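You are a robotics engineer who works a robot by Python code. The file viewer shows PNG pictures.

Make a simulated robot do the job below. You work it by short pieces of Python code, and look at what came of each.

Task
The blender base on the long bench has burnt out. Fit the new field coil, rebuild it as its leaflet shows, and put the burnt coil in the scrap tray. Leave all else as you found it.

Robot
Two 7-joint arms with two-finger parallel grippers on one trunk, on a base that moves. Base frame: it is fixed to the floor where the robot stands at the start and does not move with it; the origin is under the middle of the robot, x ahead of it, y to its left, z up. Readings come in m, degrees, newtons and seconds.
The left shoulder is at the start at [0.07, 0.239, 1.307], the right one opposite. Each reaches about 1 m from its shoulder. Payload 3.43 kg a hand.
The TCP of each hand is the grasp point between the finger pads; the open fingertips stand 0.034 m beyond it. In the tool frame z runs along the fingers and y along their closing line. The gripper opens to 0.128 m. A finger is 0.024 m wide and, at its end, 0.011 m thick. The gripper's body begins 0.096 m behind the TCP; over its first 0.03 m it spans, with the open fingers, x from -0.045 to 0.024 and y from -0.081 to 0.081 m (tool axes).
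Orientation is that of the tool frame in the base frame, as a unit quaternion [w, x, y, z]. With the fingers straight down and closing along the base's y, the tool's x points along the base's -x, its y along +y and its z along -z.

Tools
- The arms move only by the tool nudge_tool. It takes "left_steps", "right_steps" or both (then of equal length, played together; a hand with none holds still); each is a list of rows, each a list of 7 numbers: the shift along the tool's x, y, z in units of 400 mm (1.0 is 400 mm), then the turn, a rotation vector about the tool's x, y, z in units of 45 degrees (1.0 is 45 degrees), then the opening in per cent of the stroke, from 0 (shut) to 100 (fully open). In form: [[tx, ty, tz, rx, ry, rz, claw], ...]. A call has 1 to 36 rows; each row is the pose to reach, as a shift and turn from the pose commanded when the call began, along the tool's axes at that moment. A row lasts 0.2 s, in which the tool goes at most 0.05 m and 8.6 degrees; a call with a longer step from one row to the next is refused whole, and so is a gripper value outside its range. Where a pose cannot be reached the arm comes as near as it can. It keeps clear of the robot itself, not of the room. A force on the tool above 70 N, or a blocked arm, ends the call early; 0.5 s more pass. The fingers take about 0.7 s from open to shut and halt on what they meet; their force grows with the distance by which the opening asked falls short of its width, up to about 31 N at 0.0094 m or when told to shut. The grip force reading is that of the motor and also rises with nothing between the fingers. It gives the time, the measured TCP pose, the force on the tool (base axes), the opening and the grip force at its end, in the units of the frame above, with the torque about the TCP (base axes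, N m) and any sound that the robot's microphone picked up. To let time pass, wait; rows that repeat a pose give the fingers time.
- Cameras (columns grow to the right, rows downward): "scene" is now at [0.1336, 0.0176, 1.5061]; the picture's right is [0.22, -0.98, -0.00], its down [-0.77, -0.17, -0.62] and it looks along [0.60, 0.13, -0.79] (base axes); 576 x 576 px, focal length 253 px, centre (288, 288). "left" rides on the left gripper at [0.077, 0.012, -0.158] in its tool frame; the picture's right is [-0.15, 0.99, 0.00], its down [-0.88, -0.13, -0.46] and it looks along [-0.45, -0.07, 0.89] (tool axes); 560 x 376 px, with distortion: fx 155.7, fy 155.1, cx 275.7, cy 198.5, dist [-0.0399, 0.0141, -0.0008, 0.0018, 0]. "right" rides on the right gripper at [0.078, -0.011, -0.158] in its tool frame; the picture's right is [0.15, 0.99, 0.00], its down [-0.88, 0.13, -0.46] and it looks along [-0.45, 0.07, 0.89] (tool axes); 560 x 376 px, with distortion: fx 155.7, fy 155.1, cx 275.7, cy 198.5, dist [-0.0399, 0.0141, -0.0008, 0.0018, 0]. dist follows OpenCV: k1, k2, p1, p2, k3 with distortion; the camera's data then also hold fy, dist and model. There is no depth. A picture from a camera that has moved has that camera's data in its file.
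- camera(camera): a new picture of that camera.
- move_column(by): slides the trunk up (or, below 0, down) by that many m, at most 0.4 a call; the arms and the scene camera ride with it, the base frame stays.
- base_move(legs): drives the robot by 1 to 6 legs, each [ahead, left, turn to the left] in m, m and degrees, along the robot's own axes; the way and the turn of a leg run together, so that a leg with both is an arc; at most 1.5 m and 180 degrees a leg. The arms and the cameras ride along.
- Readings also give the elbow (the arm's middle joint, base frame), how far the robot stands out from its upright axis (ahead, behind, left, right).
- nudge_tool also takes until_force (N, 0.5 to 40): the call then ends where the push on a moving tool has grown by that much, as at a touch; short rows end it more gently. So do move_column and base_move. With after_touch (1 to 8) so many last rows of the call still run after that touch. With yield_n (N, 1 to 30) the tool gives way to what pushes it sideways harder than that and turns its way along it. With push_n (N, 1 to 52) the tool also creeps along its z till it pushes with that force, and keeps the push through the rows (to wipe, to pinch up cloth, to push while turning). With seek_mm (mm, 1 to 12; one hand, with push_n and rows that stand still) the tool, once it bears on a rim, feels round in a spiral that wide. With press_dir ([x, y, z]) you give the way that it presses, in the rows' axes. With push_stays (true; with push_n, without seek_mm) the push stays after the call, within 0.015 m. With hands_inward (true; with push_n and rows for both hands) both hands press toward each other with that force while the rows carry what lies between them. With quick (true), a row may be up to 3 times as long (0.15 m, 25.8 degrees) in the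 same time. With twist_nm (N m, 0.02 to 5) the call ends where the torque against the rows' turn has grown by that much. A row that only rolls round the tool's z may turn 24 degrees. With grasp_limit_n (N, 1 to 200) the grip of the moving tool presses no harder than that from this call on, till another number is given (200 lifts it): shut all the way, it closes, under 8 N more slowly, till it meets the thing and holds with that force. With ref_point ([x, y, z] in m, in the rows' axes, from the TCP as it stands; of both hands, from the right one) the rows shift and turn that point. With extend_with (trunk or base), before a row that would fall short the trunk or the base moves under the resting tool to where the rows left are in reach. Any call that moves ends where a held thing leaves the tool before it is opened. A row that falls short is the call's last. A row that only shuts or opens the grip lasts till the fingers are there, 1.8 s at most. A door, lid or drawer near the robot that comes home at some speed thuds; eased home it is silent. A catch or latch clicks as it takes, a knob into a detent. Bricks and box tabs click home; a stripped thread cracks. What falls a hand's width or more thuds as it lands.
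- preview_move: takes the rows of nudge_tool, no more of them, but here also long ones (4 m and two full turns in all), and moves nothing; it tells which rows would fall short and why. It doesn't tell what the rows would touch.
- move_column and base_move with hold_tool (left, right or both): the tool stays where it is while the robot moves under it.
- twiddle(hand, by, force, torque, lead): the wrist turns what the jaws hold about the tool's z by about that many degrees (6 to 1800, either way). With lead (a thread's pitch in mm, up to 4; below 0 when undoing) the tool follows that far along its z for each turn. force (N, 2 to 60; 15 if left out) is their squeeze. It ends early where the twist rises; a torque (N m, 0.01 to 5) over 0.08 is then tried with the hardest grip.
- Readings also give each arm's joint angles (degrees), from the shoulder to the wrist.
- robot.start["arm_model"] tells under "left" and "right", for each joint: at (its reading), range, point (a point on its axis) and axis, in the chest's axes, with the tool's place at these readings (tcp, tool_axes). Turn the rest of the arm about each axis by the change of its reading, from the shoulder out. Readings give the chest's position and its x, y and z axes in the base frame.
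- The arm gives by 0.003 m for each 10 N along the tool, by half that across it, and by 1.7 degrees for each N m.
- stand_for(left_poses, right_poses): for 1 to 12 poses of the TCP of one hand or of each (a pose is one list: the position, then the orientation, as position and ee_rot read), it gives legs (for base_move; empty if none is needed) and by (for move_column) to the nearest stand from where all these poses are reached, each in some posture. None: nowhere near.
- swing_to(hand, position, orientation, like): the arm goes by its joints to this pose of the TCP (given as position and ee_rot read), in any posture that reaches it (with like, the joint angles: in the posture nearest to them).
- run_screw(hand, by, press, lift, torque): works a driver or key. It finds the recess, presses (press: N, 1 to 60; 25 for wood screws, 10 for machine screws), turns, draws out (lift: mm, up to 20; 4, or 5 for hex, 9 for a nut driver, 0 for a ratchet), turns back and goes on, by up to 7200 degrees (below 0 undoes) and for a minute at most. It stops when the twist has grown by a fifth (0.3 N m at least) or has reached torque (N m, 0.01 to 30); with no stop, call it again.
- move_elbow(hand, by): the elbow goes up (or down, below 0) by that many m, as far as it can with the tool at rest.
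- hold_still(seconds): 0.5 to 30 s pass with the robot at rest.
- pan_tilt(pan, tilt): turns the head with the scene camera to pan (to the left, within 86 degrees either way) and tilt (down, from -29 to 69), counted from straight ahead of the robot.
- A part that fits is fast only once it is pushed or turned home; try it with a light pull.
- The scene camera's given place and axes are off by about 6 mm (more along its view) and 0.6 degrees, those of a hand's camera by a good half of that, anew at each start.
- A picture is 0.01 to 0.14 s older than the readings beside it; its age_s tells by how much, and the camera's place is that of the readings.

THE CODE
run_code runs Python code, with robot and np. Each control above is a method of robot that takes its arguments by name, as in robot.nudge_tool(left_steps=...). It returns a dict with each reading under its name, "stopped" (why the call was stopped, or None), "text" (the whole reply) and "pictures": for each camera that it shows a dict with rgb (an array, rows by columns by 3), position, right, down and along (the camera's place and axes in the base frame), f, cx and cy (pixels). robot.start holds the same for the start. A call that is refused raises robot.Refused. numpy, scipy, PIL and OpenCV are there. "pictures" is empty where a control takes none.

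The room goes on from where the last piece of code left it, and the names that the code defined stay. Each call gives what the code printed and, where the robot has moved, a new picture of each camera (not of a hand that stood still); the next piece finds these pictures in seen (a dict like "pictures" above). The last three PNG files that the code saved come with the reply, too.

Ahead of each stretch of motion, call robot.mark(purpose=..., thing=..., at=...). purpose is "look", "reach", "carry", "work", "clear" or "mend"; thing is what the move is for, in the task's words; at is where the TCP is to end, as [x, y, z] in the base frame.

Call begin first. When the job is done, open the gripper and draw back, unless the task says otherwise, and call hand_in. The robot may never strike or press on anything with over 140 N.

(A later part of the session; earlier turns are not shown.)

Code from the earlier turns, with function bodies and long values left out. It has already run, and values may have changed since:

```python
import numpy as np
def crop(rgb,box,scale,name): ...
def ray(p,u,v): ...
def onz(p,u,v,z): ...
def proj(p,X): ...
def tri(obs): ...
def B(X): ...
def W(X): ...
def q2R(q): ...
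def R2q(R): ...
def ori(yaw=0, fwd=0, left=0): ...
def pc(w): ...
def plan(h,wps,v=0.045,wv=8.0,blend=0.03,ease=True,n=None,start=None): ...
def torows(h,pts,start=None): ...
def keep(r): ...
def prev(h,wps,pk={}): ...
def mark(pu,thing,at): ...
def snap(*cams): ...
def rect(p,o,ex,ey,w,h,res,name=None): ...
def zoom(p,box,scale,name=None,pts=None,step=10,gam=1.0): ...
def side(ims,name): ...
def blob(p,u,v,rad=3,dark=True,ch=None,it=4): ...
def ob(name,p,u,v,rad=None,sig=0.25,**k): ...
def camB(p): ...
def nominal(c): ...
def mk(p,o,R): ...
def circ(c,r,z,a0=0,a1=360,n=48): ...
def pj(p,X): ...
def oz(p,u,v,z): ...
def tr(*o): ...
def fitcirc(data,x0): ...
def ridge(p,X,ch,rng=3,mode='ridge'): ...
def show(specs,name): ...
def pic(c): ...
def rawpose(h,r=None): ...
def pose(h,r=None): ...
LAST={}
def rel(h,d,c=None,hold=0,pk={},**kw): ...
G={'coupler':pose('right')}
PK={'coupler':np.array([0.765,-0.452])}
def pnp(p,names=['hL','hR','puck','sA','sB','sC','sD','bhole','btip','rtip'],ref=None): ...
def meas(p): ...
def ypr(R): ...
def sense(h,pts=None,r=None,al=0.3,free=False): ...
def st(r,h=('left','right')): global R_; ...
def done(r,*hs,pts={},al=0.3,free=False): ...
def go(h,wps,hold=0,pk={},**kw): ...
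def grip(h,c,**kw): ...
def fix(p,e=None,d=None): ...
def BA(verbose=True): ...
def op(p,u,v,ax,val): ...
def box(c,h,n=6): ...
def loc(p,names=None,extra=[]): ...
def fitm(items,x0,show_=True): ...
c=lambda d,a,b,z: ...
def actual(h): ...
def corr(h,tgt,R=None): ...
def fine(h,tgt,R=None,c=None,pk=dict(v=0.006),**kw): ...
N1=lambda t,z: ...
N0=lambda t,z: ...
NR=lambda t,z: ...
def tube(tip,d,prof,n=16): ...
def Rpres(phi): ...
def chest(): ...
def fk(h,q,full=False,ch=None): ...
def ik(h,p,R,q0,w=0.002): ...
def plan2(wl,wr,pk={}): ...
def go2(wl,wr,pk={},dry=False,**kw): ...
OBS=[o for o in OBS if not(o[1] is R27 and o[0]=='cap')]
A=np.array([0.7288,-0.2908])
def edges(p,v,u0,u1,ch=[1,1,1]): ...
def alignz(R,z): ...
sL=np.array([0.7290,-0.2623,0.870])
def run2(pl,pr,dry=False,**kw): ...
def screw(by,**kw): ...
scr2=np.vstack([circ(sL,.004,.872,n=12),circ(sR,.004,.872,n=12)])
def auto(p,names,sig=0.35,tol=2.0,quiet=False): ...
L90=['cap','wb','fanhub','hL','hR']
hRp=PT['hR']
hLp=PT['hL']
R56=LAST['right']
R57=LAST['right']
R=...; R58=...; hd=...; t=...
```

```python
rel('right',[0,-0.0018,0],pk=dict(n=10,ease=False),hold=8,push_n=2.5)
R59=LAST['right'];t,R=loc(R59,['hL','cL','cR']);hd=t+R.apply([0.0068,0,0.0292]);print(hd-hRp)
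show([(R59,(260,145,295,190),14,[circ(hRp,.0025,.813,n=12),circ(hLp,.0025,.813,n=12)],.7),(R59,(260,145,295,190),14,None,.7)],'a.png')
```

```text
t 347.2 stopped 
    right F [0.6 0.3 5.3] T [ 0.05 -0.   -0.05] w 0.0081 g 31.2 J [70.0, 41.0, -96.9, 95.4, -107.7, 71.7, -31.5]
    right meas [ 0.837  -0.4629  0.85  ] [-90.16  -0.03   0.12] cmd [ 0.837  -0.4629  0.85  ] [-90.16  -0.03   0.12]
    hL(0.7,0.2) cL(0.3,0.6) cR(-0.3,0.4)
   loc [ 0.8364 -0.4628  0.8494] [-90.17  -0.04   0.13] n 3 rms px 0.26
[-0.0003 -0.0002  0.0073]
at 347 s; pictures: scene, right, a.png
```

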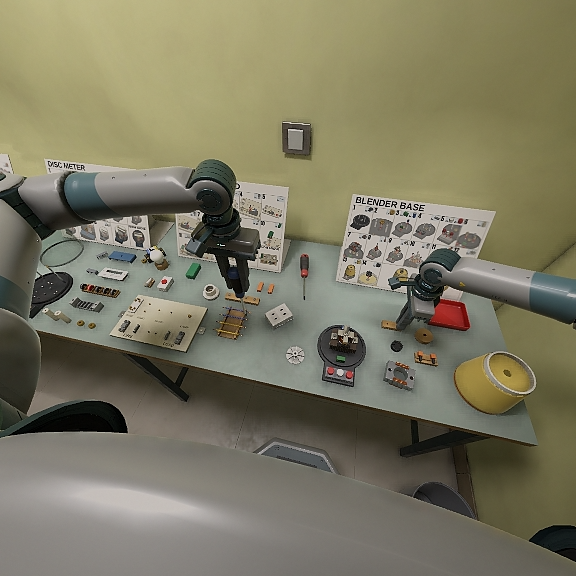

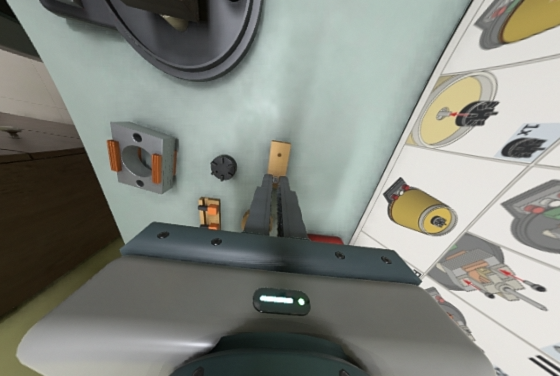

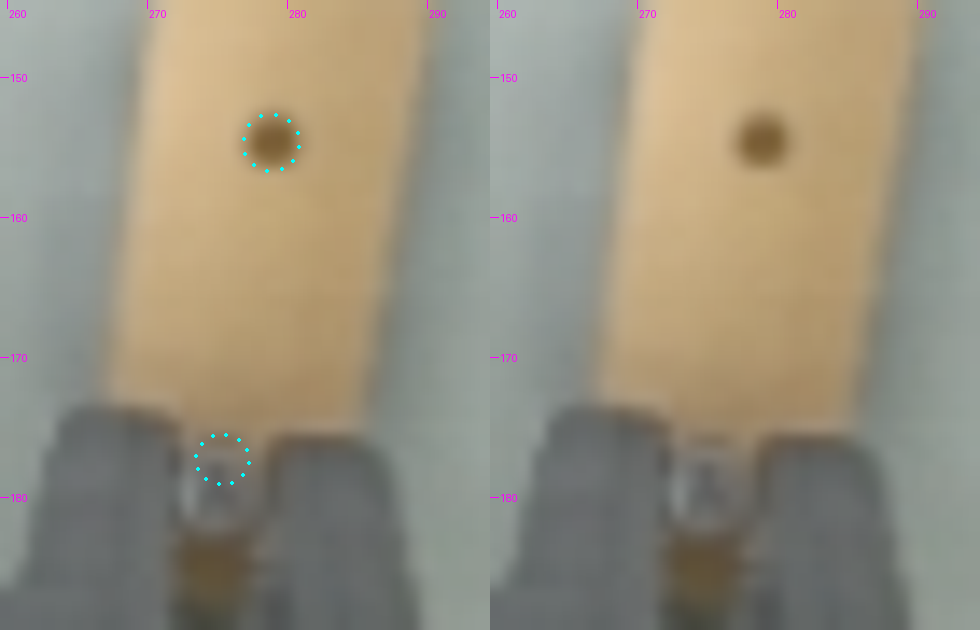

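```python
G['screwR_park']=R59['best']
mark('clear','right bracket screw',pose('right')[0]+[0,0,0.04])
grip('right',pc(.016));R60=LAST['right']
p0,_=pose('right')
gL=np.array([sL[0],sL[1]+0.007,0.9012])
mark('reach','left bracket screw',gL)
go('right',[(p0+[0,0,0.04],None),([0.79,-0.30,0.975],ori(-90)),([gL[0],gL[1]+0.001,0.97],ori(-90)),([gL[0],gL[1]+0.001,0.928],ori(-90))],pk=dict(v=0.035,blend=0.015))
R61=LAST['right'];loc(R61,L90+['sB','sD'])
show([(R60,(260,160,295,195),12,None,.7),(R61,(250,150,300,215),12,[scr2],.8)],'a.png')
```

```text
t 348.2 stopped 
    right F [ 0.1 -0.2  0.3] T [-0.01 -0.    0.01] w 0.0161 g 0.0 J [70.1, 41.0, -96.9, 95.4, -107.6, 71.9, -31.6]
    right meas [ 0.8368 -0.4628  0.85  ] [-90.14   0.21   0.16] cmd [ 0.837  -0.4629  0.85  ] [-90.16  -0.     0.13]
t 351.6 stopped 
    right F [-0.6  0.5  0.3] T [ 0.04 -0.    0.01] w 0.0161 g 0.1 J [73.8, 21.9, -95.9, 113.1, -108.6, 85.0, 3.1]
    right meas [ 0.727  -0.2531  0.9272] [-90.11   0.17   0.12] cmd [ 0.7284 -0.2539  0.9278] [-90.03   0.05   0.04]
    cap(1.6,-0.5) wb(-0.8,0.5) fanhub(-0.5,-0.0) sB(0.3,-0.5) sD(0.1,-0.8)
   loc [ 0.727  -0.2535  0.9266] [-90.17   0.16   0.11] n 5 rms px 0.57
at 352 s; pictures: scene, right, a.png
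```

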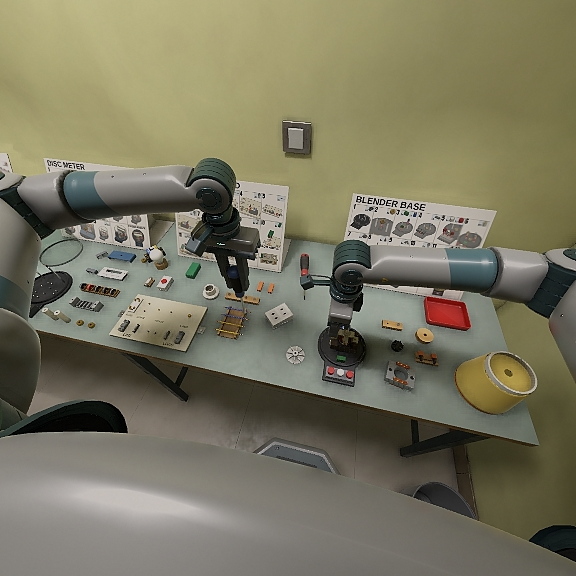

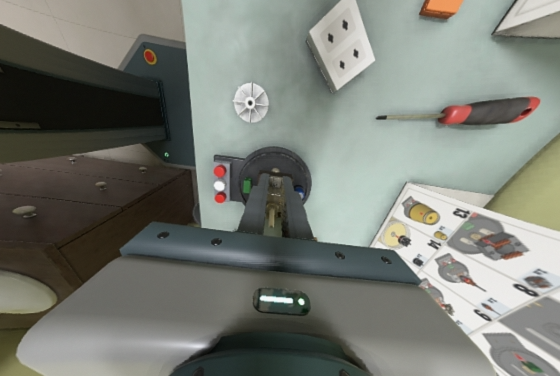

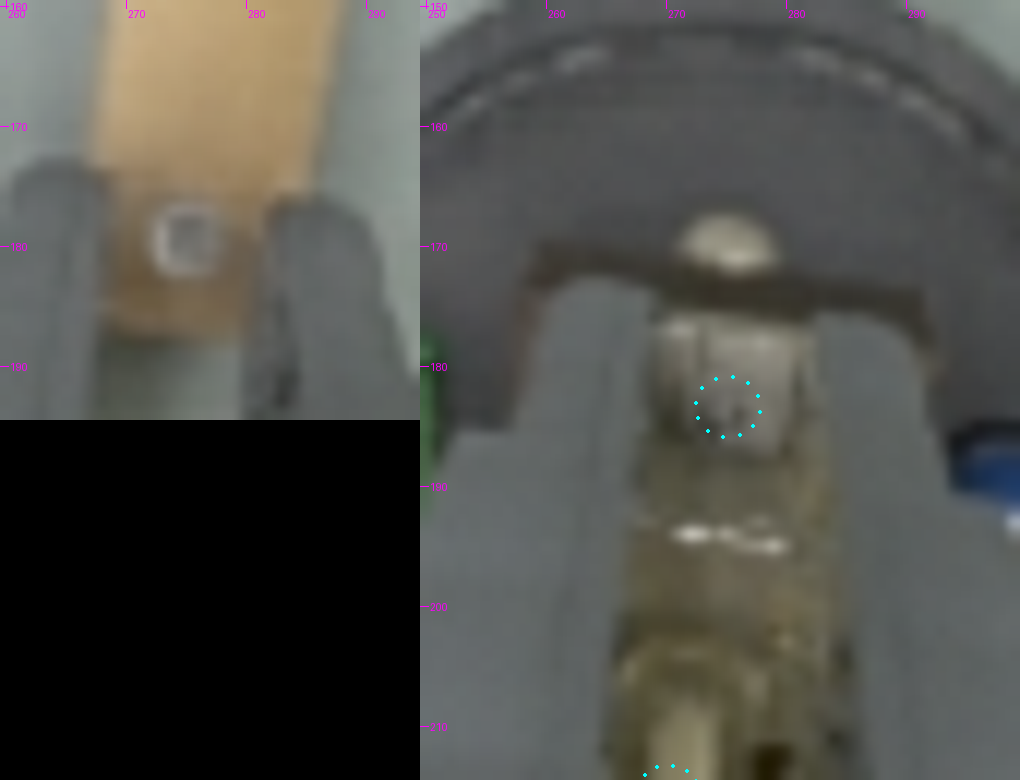

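```python
OBS=[o for o in OBS if not(o[1] is R61 and o[0]=='cap')]
L90b=['wb','fanhub','sA','sB','sC','sD']
loc(R61,L90b)
def fine(h,tgt,R=None,c=None,pk=dict(v=0.006),g=0.6,**kw):
    a,Ra=actual(h);cc,Rc=pose(h);t=np.array(tgt)+g*(cc-a)
    return go(h,[(t,R,c)],pk=pk,**kw)
fine('right',gL+[0,0,0.005],None,pc(.016),pk=dict(v=0.005),until_force=4)
R62=LAST['right'];loc(R62,L90b)
fine('right',gL,None,pc(.016),pk=dict(v=0.002,ease=False),g=1,until_force=3)
R63=LAST['right'];loc(R63,L90b)
show([(R63,(255,165,295,205),14,[scr2],.8),(R63,(255,165,295,205),14,None,.8)],'a.png')
```

```text
sA(0.1,-0.1) sC(0.1,-0.1)
   loc [ 0.7273 -0.2532  0.9258] [-90.12   0.17   0.11] n 6 rms px 0.16
t 353.5 stopped 
    right F [0.3 0.2 0.3] T [-0.04  0.02 -0.04] w 0.0161 g 0.1 J [72.2, 22.2, -96.9, 111.9, -110.6, 83.7, 2.1]
    right meas [ 0.7283 -0.2571  0.9057] [-90.15   0.17   0.12] cmd [ 0.7293 -0.2561  0.9069] [-90.07   0.09   0.06]
    wb(-0.4,0.4) fanhub(-0.3,0.4) sA(-0.3,0.4) sB(-0.3,0.4) sD(-0.2,0.6)
   loc [ 0.7286 -0.2566  0.9055] [-90.16   0.17   0.13] n 5 rms px 0.09
t 354.5 stopped 
    right F [-0.4  0.3  0. ] T [0.   0.   0.01] w 0.0161 g 0.0 J [71.9, 22.0, -97.1, 111.4, -110.9, 83.5, 1.9]
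    right meas [ 0.7292 -0.2556  0.9022] [-90.17   0.16   0.13] cmd [ 0.7296 -0.255   0.9024] [-90.1    0.11   0.08]
    wb(-0.3,0.0) fanhub(-0.0,-0.2) sA(0.2,-0.3) sB(0.1,-0.3) sD(0.2,-0.2)
   loc [ 0.7292 -0.2558  0.902 ] [-90.16   0.16   0.13] n 5 rms px 0.08
at 354 s; pictures: scene, right, a.png
```

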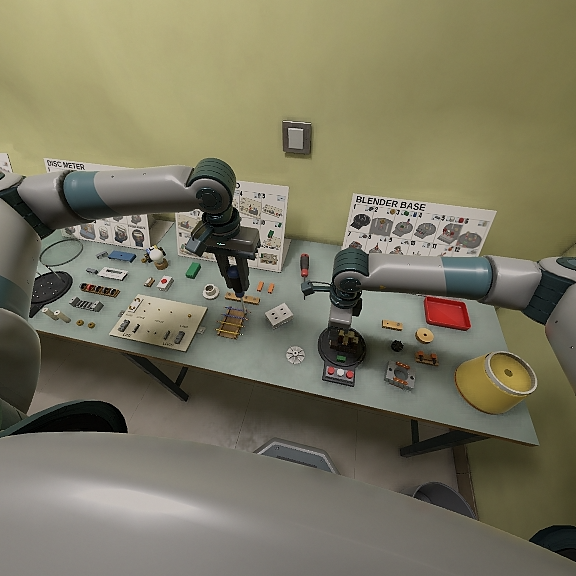

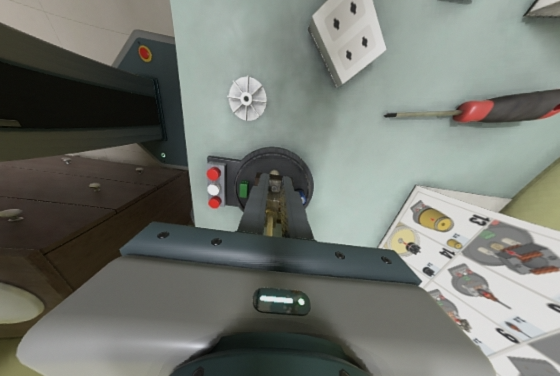

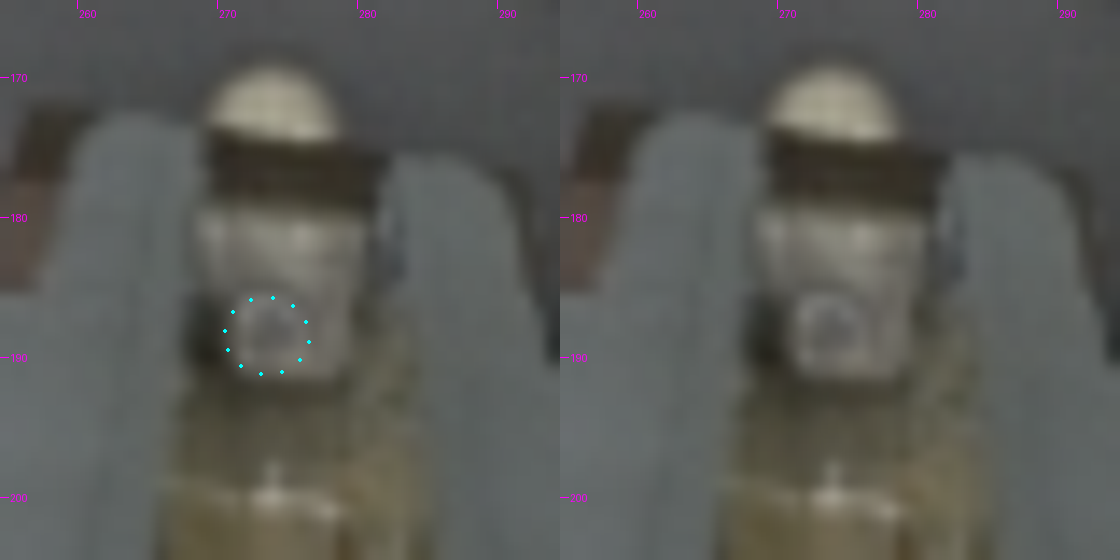

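```python
grip('right',0)
R64=LAST['right'];G['screwL']=loc(R64,L90b)
mark('work','left bracket screw',gL+[0,0,0.018])
r=rel('right',[0,0,0.018],pk=dict(v=0.002),until_force=6)
R65=LAST['right'];loc(R65,L90b)
show([(R64,(255,165,295,205),14,[scr2],.7),(R65,(255,165,295,205),14,[scr2],.7)],'a.png')
```

```text
t 355.0 stopped 
    right F [1.2 0.5 0.9] T [-0.01  0.03 -0.03] w 0.008 g 30.8 J [71.9, 22.1, -97.1, 111.4, -110.8, 83.5, 1.8]
    right meas [ 0.7294 -0.2559  0.9022] [-90.16   0.2    0.11] cmd [ 0.7296 -0.2551  0.9024] [-90.11   0.12   0.08]
    wb(-0.2,0.2) fanhub(0.1,-0.2) sA(0.8,-0.5) sB(0.7,-0.4) sD(0.7,-0.5)
   loc [ 0.7291 -0.256   0.9015] [-90.14   0.21   0.09] n 5 rms px 0.09
t 357.6 stopped 
    right F [-0.6 -0.6  0.6] T [ 0.01 -0.03 -0.02] w 0.008 g 31.3 J [73.2, 22.2, -96.1, 112.4, -109.2, 84.6, 2.2]
    right meas [ 0.7303 -0.2552  0.9186] [-90.18   0.21   0.13] cmd [ 0.7298 -0.2551  0.9199] [-90.13   0.15   0.1 ]
    wb(-0.2,-0.1) fanhub(0.0,-0.6) sA(0.7,-1.0) sB(0.6,-0.9) sC(0.8,-1.2) sD(0.6,-1.1)
   loc [ 0.7301 -0.2558  0.9179] [-90.17   0.21   0.1 ] n 6 rms px 0.07
at 358 s; pictures: scene, right, a.png
```

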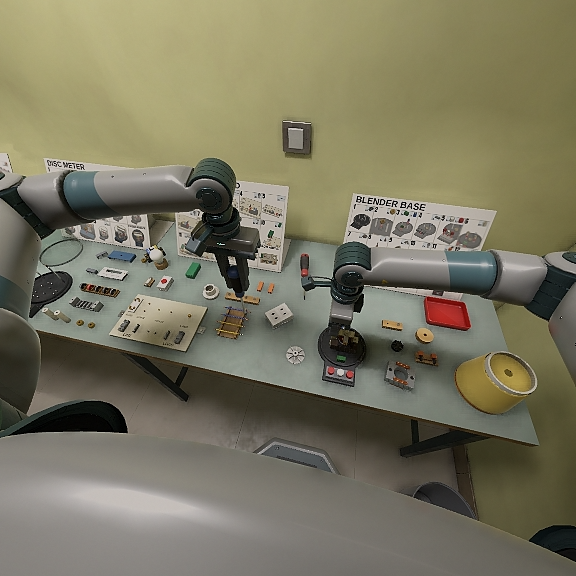

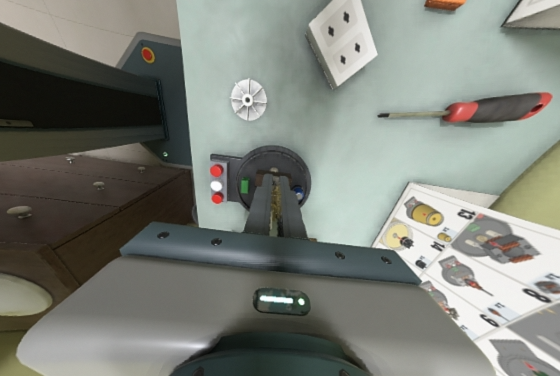

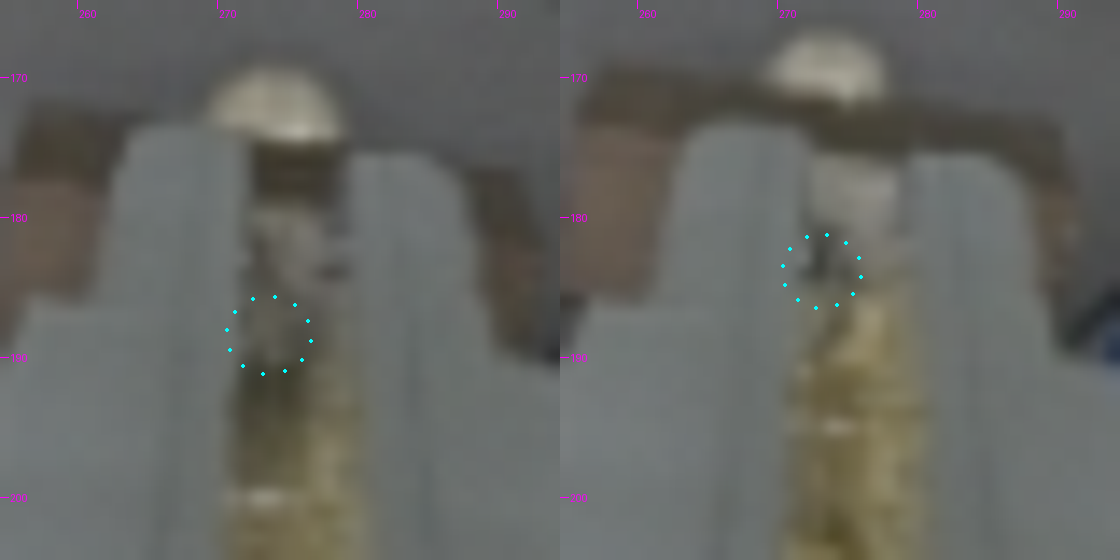

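```python
offL=sL[1]-G['screwL'][0][1];print(offL)
tg=np.array([hLp[0],hLp[1]-offL+0.0015,0.861])
p0,R0=pose('right')
mark('carry','left bracket screw',tg+[0,0,-0.011])
go('right',[(p0+[0.012,0.006,0.022],None),([0.79,-0.27,0.945],None),([tg[0],tg[1]+0.001,0.90],ori(-90)),(tg,ori(-90))],pk=dict(v=0.03,blend=0.015))
R66=LAST['right'];t,R=loc(R66,['cap','cL','cR']);hd=t+R.apply([offL,0,0.0295]);print(hd-hLp)
show([(R66,(255,155,300,220),14,[circ(hRp,.0025,.813,n=12),circ(hLp,.0025,.813,n=12),circ(hd,.004,hd[2],n=12),circ(hd,.002,hd[2]-.0135,n=8)],.7),(R66,(255,155,300,220),14,None,.7)],'a.png')
```

```text
-0.0062650214422291794
t 360.6 stopped 
    right F [ 0.6 -1.3  0.4] T [0.   0.   0.01] w 0.008 g 31.1 J [70.6, 36.6, -96.1, 96.1, -108.4, 74.6, -27.4]
    right meas [ 0.8378 -0.4185  0.8607] [-89.7   -0.19  -0.35] cmd [ 0.8371 -0.4182  0.8609] [-89.91  -0.06  -0.1 ]
    cap(0.2,0.2) cL(-0.3,0.3) cR(-0.7,0.2)
   loc [ 0.8378 -0.4183  0.8603] [-89.66  -0.21  -0.33] n 3 rms px 0.24
[0.0012 0.0011 0.0179]
at 361 s; pictures: scene, right, a.png
```

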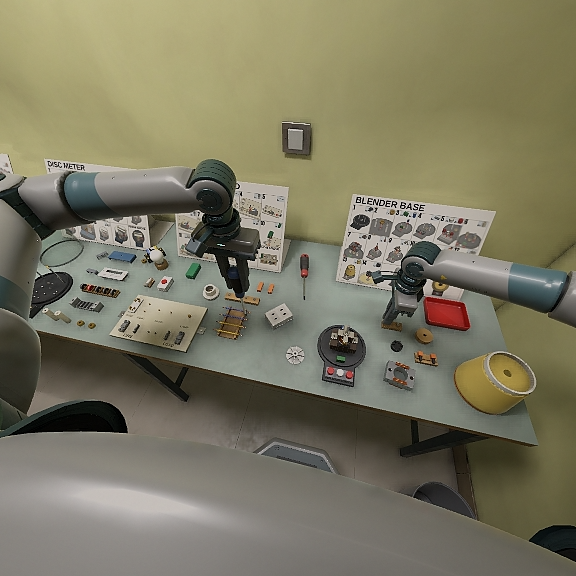

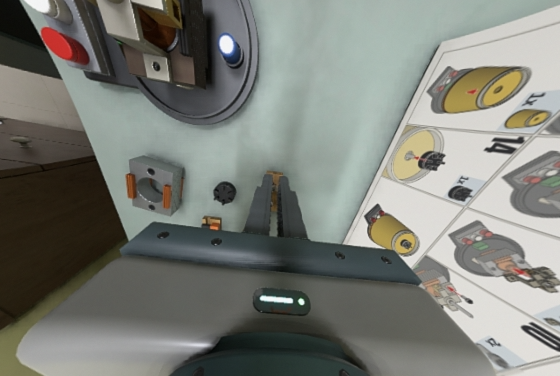

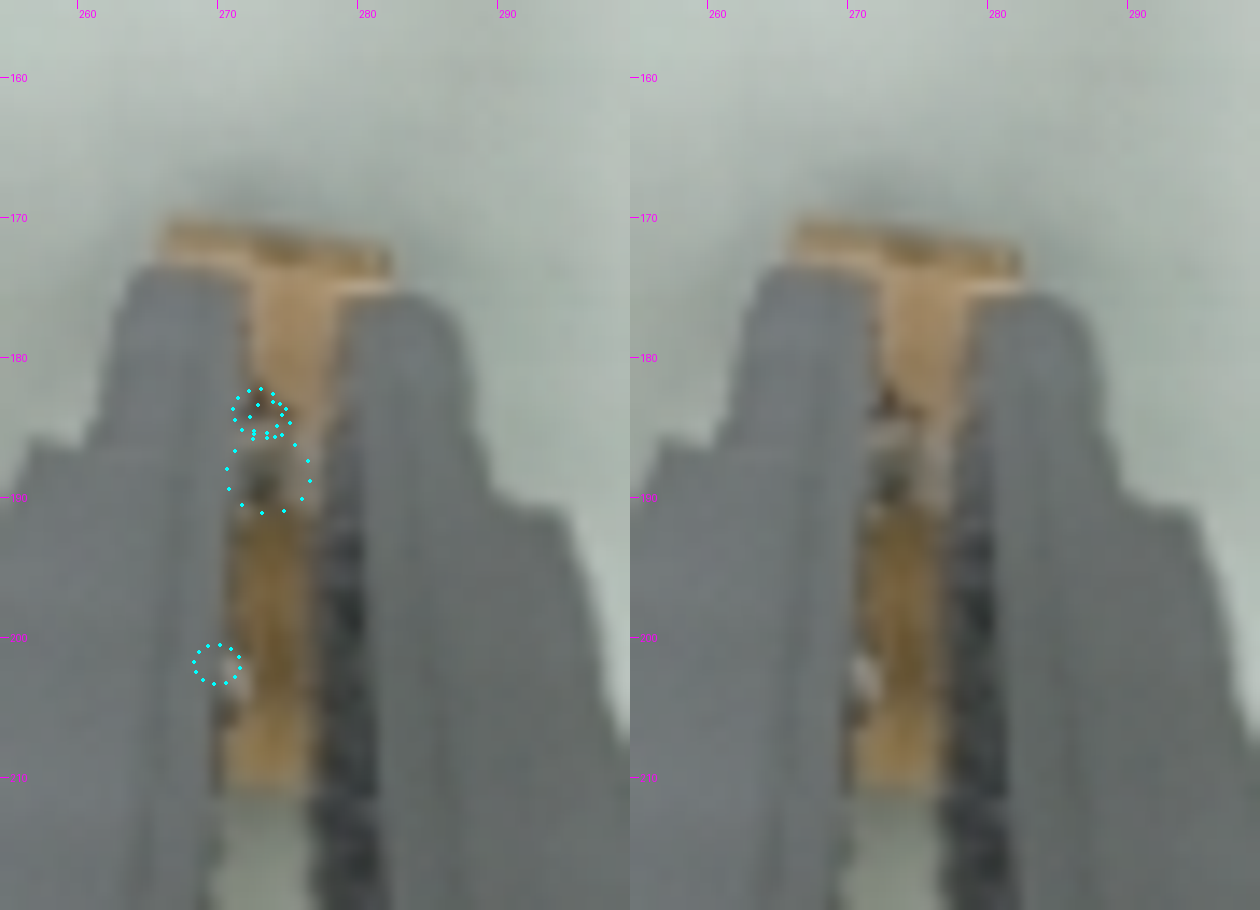

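```python
rel('right',[-0.0013,-0.0004,-0.0032],pk=dict(n=3,ease=False))
R67=LAST['right'];t,R=loc(R67,['cap','cL','cR']);hd=t+R.apply([offL,0,0.0295]);print(hd-hLp)
show([(R67,(260,165,290,205),18,[circ(hRp,.0025,.813,n=12),circ(hLp,.0025,.813,n=12),box([.8367,-.4407,.813],[.0115,.03,0],12)],.7),(R67,(260,165,290,205),18,None,.7)],'a.png')
```

```text
t 361.5 stopped 
    right F [ 0.1 -0.6  0.7] T [-0.01 -0.01  0.01] w 0.008 g 30.8 J [70.3, 36.7, -96.2, 96.2, -108.7, 74.3, -27.2]
    right meas [ 0.8359 -0.4188  0.8567] [-89.63  -0.25  -0.26] cmd [ 0.8358 -0.4187  0.8574] [-89.83  -0.11  -0.15]
    cap(0.1,0.8) cL(0.2,0.3) cR(-0.2,0.1)
   loc [ 0.8359 -0.4184  0.8568] [-89.61  -0.25  -0.24] n 3 rms px 0.14
[-0.0007  0.0011  0.0144]
at 362 s; pictures: scene, right, a.png
```

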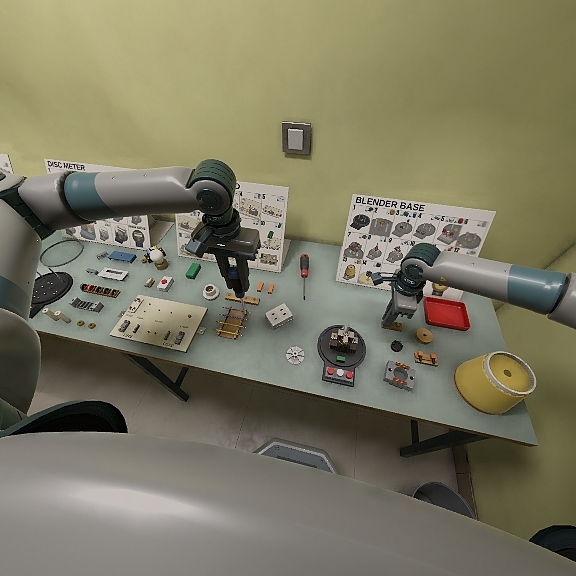

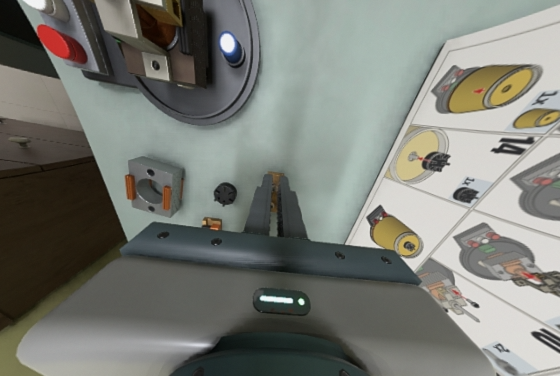

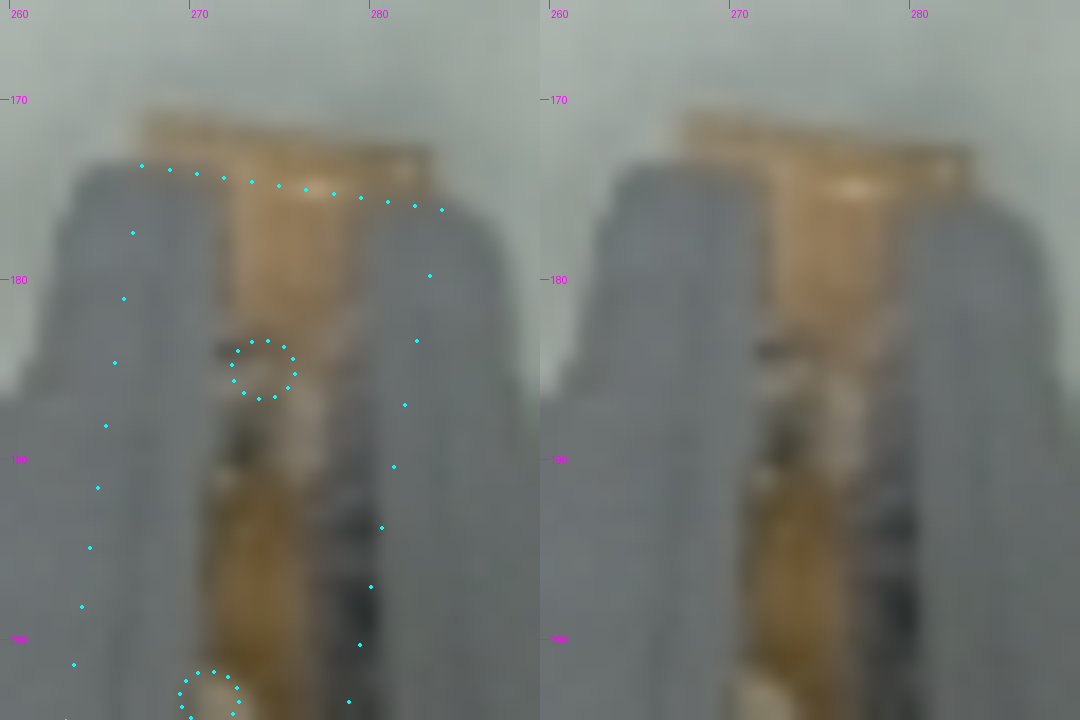

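```python
rel('right',[0.0004,-0.0019,0],pk=dict(n=10,ease=False),hold=8,push_n=2.5)
R68=LAST['right'];t,R=loc(R68,['cap','cL','cR']);hd=t+R.apply([offL,0,0.0295]);print(hd-hLp)
```

```text
t 365.3 stopped 
    right F [-0.7  1.5  2.7] T [ 0.03  0.01 -0.02] w 0.008 g 30.7 J [69.7, 36.6, -96.3, 95.5, -109.0, 73.7, -27.7]
    right meas [ 0.8365 -0.4191  0.8507] [-89.62  -0.32  -0.05] cmd [ 0.8365 -0.4191  0.8507] [-89.62  -0.32  -0.05]
    cap(0.6,-1.0) cL(0.1,-0.0) cR(-0.3,-0.1)
   loc [ 0.8361 -0.4195  0.8503] [-89.59  -0.33  -0.05] n 3 rms px 0.17
[-0.0005  0.      0.0079]
at 365 s; pictures: scene, right
```

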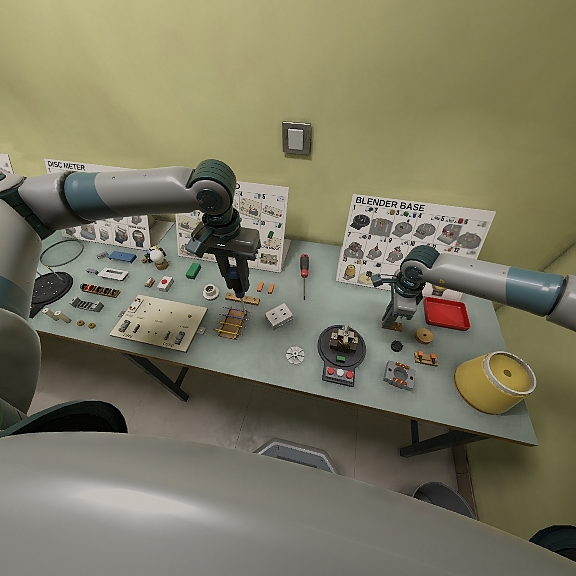

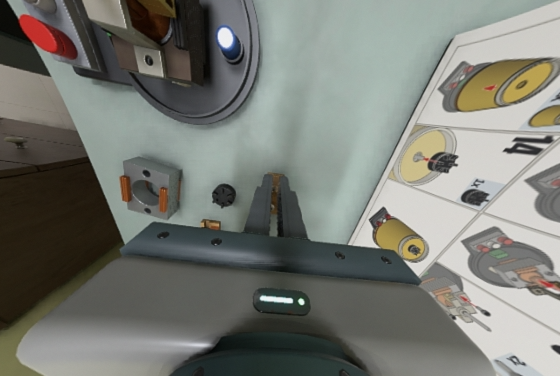

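```python
G['screwL_park']=R68['best']
mark('clear','left bracket screw',pose('right')[0]+[0,0,0.04])
grip('right',pc(.016));R69=LAST['right']
p0,_=pose('right')
gB=np.array([A[0],A[1],0.9095])
mark('reach','blender base bracket',gB)
go('right',[(p0+[0,0,0.04],None,pc(.016)),([0.79,-0.36,0.98],ori(-90),pc(.05)),([*A,0.982],ori(-90),pc(.066)),([*A,0.92],ori(-90),pc(.066))],pk=dict(v=0.035,blend=0.015))
R70=LAST['right'];loc(R70,L90b)
brk=np.vstack([box([*A,.892],[.0087,.021,0],5),box([*A,.892],[.0255,.0058,0],5),circ(A,.003,.935,n=10)])
show([(R69,(255,170,295,215),12,None,.7),(R70,(235,150,315,215),10,[brk],.8)],'a.png')
```

```text
t 366.1 stopped 
    right F [-0.9 -0.4 -0.5] T [0.01 0.02 0.  ] w 0.0157 g 0.0 J [69.7, 36.6, -96.3, 95.4, -109.0, 73.6, -27.8]
    right meas [ 0.8366 -0.4204  0.8495] [-89.57  -0.13  -0.13] cmd [ 0.8365 -0.4192  0.8506] [-89.61  -0.3   -0.06]
t 368.8 stopped 
    right F [-0.   0.1  0.2] T [0.01 0.02 0.02] w 0.0662 g 0.1 J [72.9, 26.9, -95.7, 114.8, -109.3, 84.6, -0.3]
    right meas [ 0.7305 -0.2922  0.9207] [-90.09   0.39  -0.2 ] cmd [ 0.7293 -0.2912  0.9202] [-90.03   0.12  -0.06]
    wb(-0.2,0.5) fanhub(-0.2,0.5) sB(0.2,0.3)
   loc [ 0.7305 -0.2917  0.9202] [-90.1    0.39  -0.2 ] n 3 rms px 0.13
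at 369 s; pictures: scene, right, a.png
```

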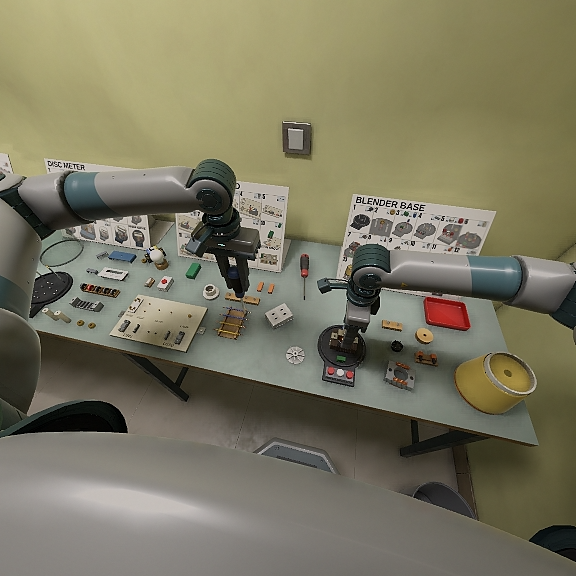

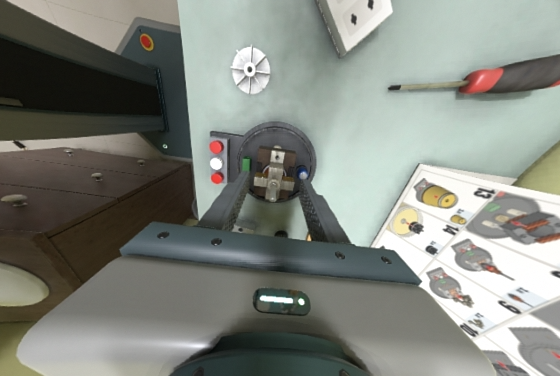

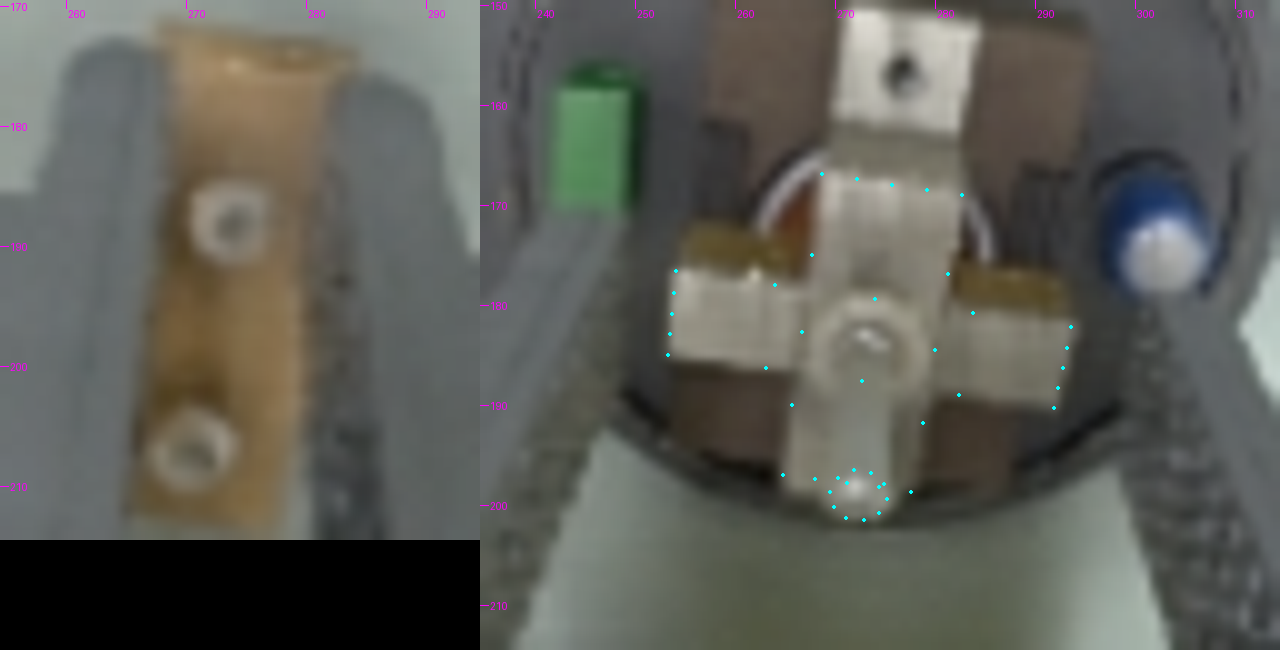

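```python
L90c=['wb','fanhub','sB','sD','cap']
fine('right',gB+[0.0002,0,0],None,pc(.06),pk=dict(v=0.005))
R71=LAST['right'];loc(R71,L90c)
grip('right',0)
R72=LAST['right'];G['bracket']=loc(R72,L90c)
mark('work','blender base bracket',gB+[0,0,0.08])
rel('right',[0,0,0.008],hold=1,pk=dict(v=0.002,ease=False),until_force=15)
R73=LAST['right'];loc(R73,L90c);L73=pic('left')
show([(R72,(240,145,310,215),8,[brk],.8),(R73,(240,145,310,215),8,[brk],.8),(L73,(120,150,175,200),8,None,.7)],'a.png')
```

```text
t 370.5 stopped 
    right F [ 0.  -0.1  0.3] T [-0.    0.01 -0.01] w 0.0606 g 0.2 J [71.9, 26.6, -96.2, 114.0, -110.4, 84.1, -0.4]
    right meas [ 0.7284 -0.2892  0.9083] [-90.1    0.53  -0.33] cmd [ 0.7283 -0.2901  0.9091] [-90.05   0.24  -0.14]
    wb(-0.6,-0.6) fanhub(-0.5,-0.8) sB(-0.3,-1.3) capX
   loc [ 0.729  -0.2899  0.9082] [-90.12   0.52  -0.34] n 3 rms px 0.08
t 371.2 stopped 
    right F [ 0.2 -0.3 -1. ] T [ 0.    0.04 -0.01] w 0.0516 g 30.9 J [71.9, 26.6, -96.2, 114.1, -110.6, 84.0, -0.3]
    right meas [ 0.7287 -0.2893  0.9084] [-90.15   0.31  -0.16] cmd [ 0.7284 -0.29    0.9091] [-90.06   0.25  -0.14]
    wb(-0.2,-0.4) fanhub(-0.0,-0.4) sB(0.3,-0.8) cap(0.6,-1.2)
   loc [ 0.7285 -0.29    0.9087] [-90.17   0.31  -0.16] n 4 rms px 0.33
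t 372.7 stopped 
    right F [ 1.   0.6 -1.1] T [ 0.03  0.   -0.01] w 0.0516 g 30.5 J [72.5, 26.8, -95.7, 114.9, -109.9, 84.7, 0.1]
    right meas [ 0.7292 -0.29    0.9177] [-90.08   0.27  -0.24] cmd [ 0.7286 -0.29    0.9173] [-90.07   0.25  -0.17]
    wb(-0.0,0.3) fanhub(0.2,0.2) sB(0.5,-0.2) cap(0.4,-0.5)
   loc [ 0.7288 -0.2902  0.9176] [-90.1    0.27  -0.24] n 4 rms px 0.27
at 373 s; pictures: scene, right, a.png
```

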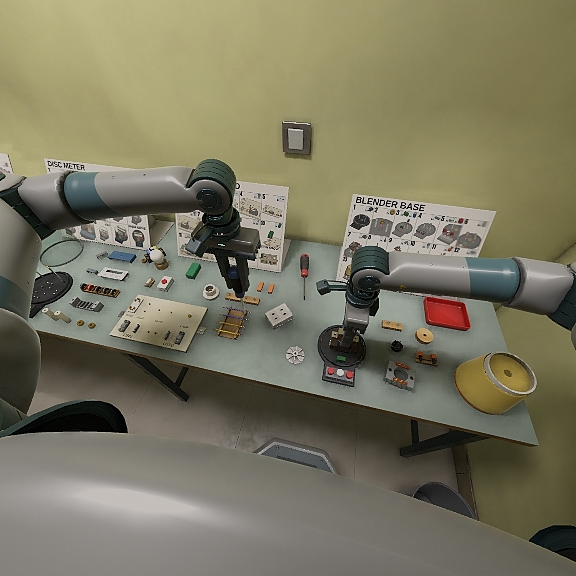

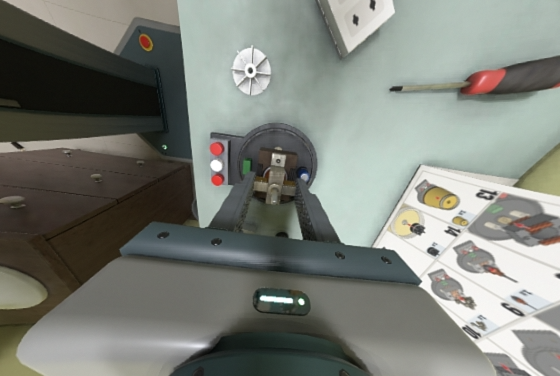

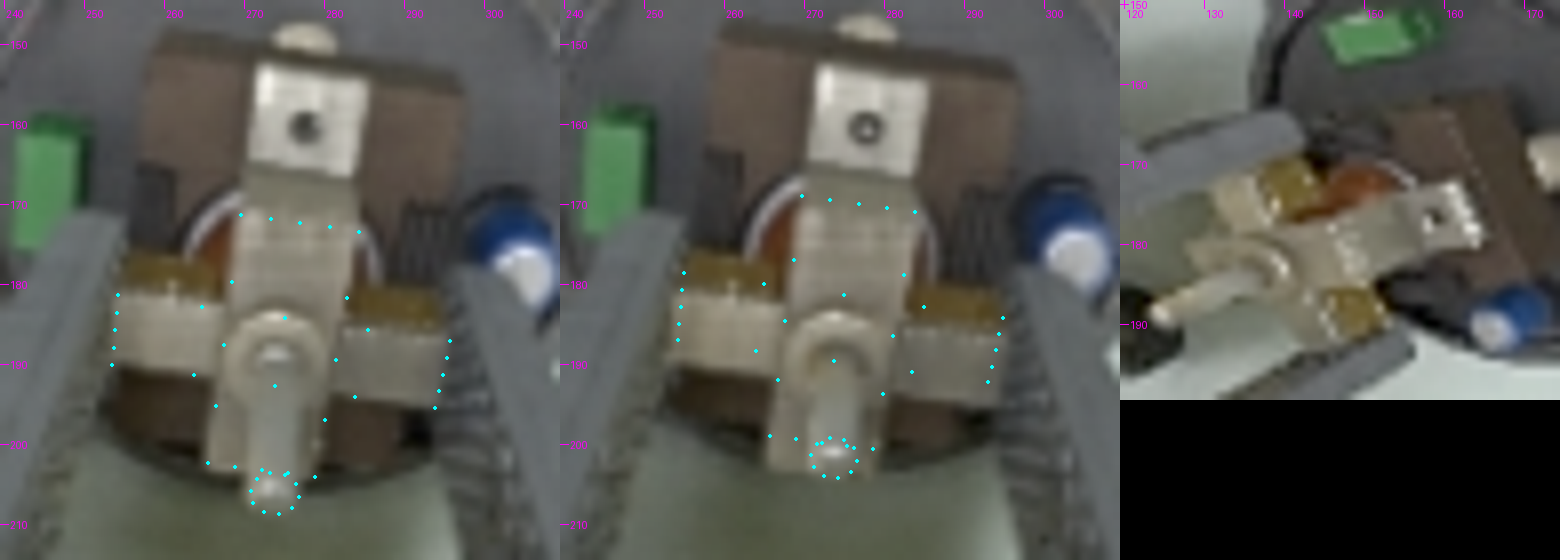

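```python
PK['bracket']=np.array([0.866,-0.29])
mark('carry','blender base bracket',[*PK['bracket'],0.849])
rel('right',[0,0,0.05],pk=dict(v=0.005),until_force=8)
R74=LAST['right'];loc(R74,L90c);L74=pic('left')
show([(R74,(240,130,310,215),8,[circ(A,.003,.935,n=10)],.8),(L74,(100,150,175,205),10,None,.7)],'a.png')
```

```text
t 375.8 stopped 
    right F [ 0.6 -0.2  0. ] T [-0.01 -0.01 -0.02] w 0.0516 g 30.7 J [76.2, 27.2, -92.9, 117.7, -105.0, 87.8, 1.3]
    right meas [ 0.7282 -0.2909  0.9663] [-90.1    0.31  -0.21] cmd [ 0.7285 -0.2903  0.967 ] [-90.07   0.27  -0.18]
    wb(-0.6,0.4) fanhub(-0.7,0.1) sB(-0.4,-0.2) sD(-0.4,-0.0) cap(-0.3,-0.1)
   loc [ 0.7288 -0.2908  0.966 ] [-90.12   0.29  -0.21] n 5 rms px 0.19
at 376 s; pictures: scene, right, a.png
```

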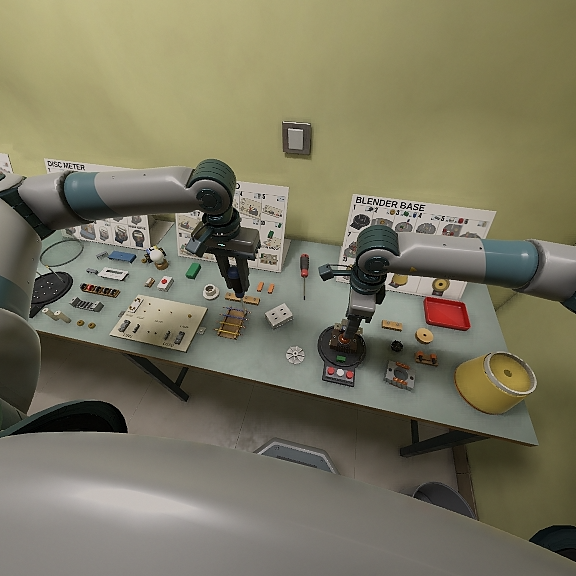

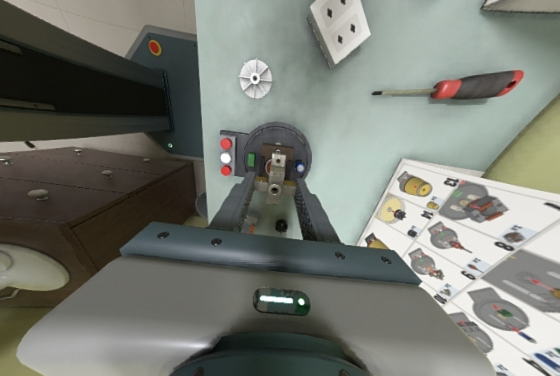

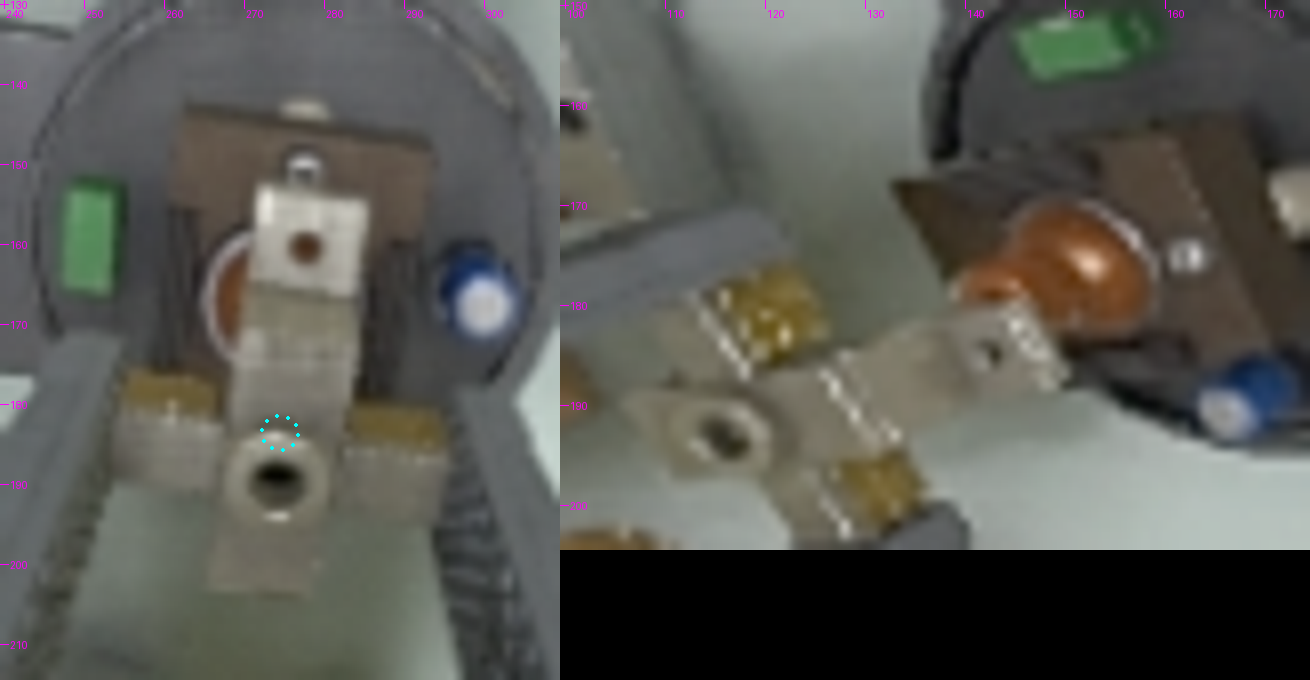

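```python
p0,R0=pose('right')
go('right',[(p0+[0,0,0.032],None),([*PK['bracket'],0.99],ori(-90)),([*PK['bracket'],0.861],ori(-90))],pk=dict(v=0.035,blend=0.015))
R75=LAST['right'];L75=pic('left')
rel('right',[0,0,-0.02],pk=dict(v=0.0015,ease=False),until_force=3)
R76=LAST['right'];G['bracket_park']=loc(R76,['cap','cL','cR'])
show([(R76,(0,40,200,200),6,[circ(A,.003,.935,n=10)],.8),(L75,(110,150,185,215),8,[circ(A,.003,.935,n=10)],.7)],'a.png')
```

```text
t 378.6 stopped 
    right F [-0.7 -0.6  0.3] T [ 0.01  0.   -0.01] w 0.0516 g 30.9 J [70.4, 20.5, -94.5, 84.7, -108.0, 77.2, -22.8]
    right meas [ 0.8656 -0.2908  0.8611] [-90.14  -0.14  -0.02] cmd [ 0.8659 -0.2902  0.861 ] [-90.04  -0.04  -0.  ]
t 381.2 stopped stopped in row 11 (right hand): the force on the tool changed by as much as was asked; the
    right F [-0.2 -1.3  0.7] T [-0.08  0.01  0.03] w 0.0516 g 30.8 J [69.5, 19.8, -94.9, 83.3, -108.5, 76.4, -23.3]
    right meas [ 0.866  -0.2889  0.8494] [-90.16   0.05  -0.18] cmd [ 0.8659 -0.2899  0.8494] [-90.08  -0.02  -0.06]
    cap(0.1,-0.8)
   loc [ 0.866  -0.2896  0.8497] [-90.15   0.05  -0.18] n 1 rms px 0.09
at 381 s; pictures: scene, right, a.png
```

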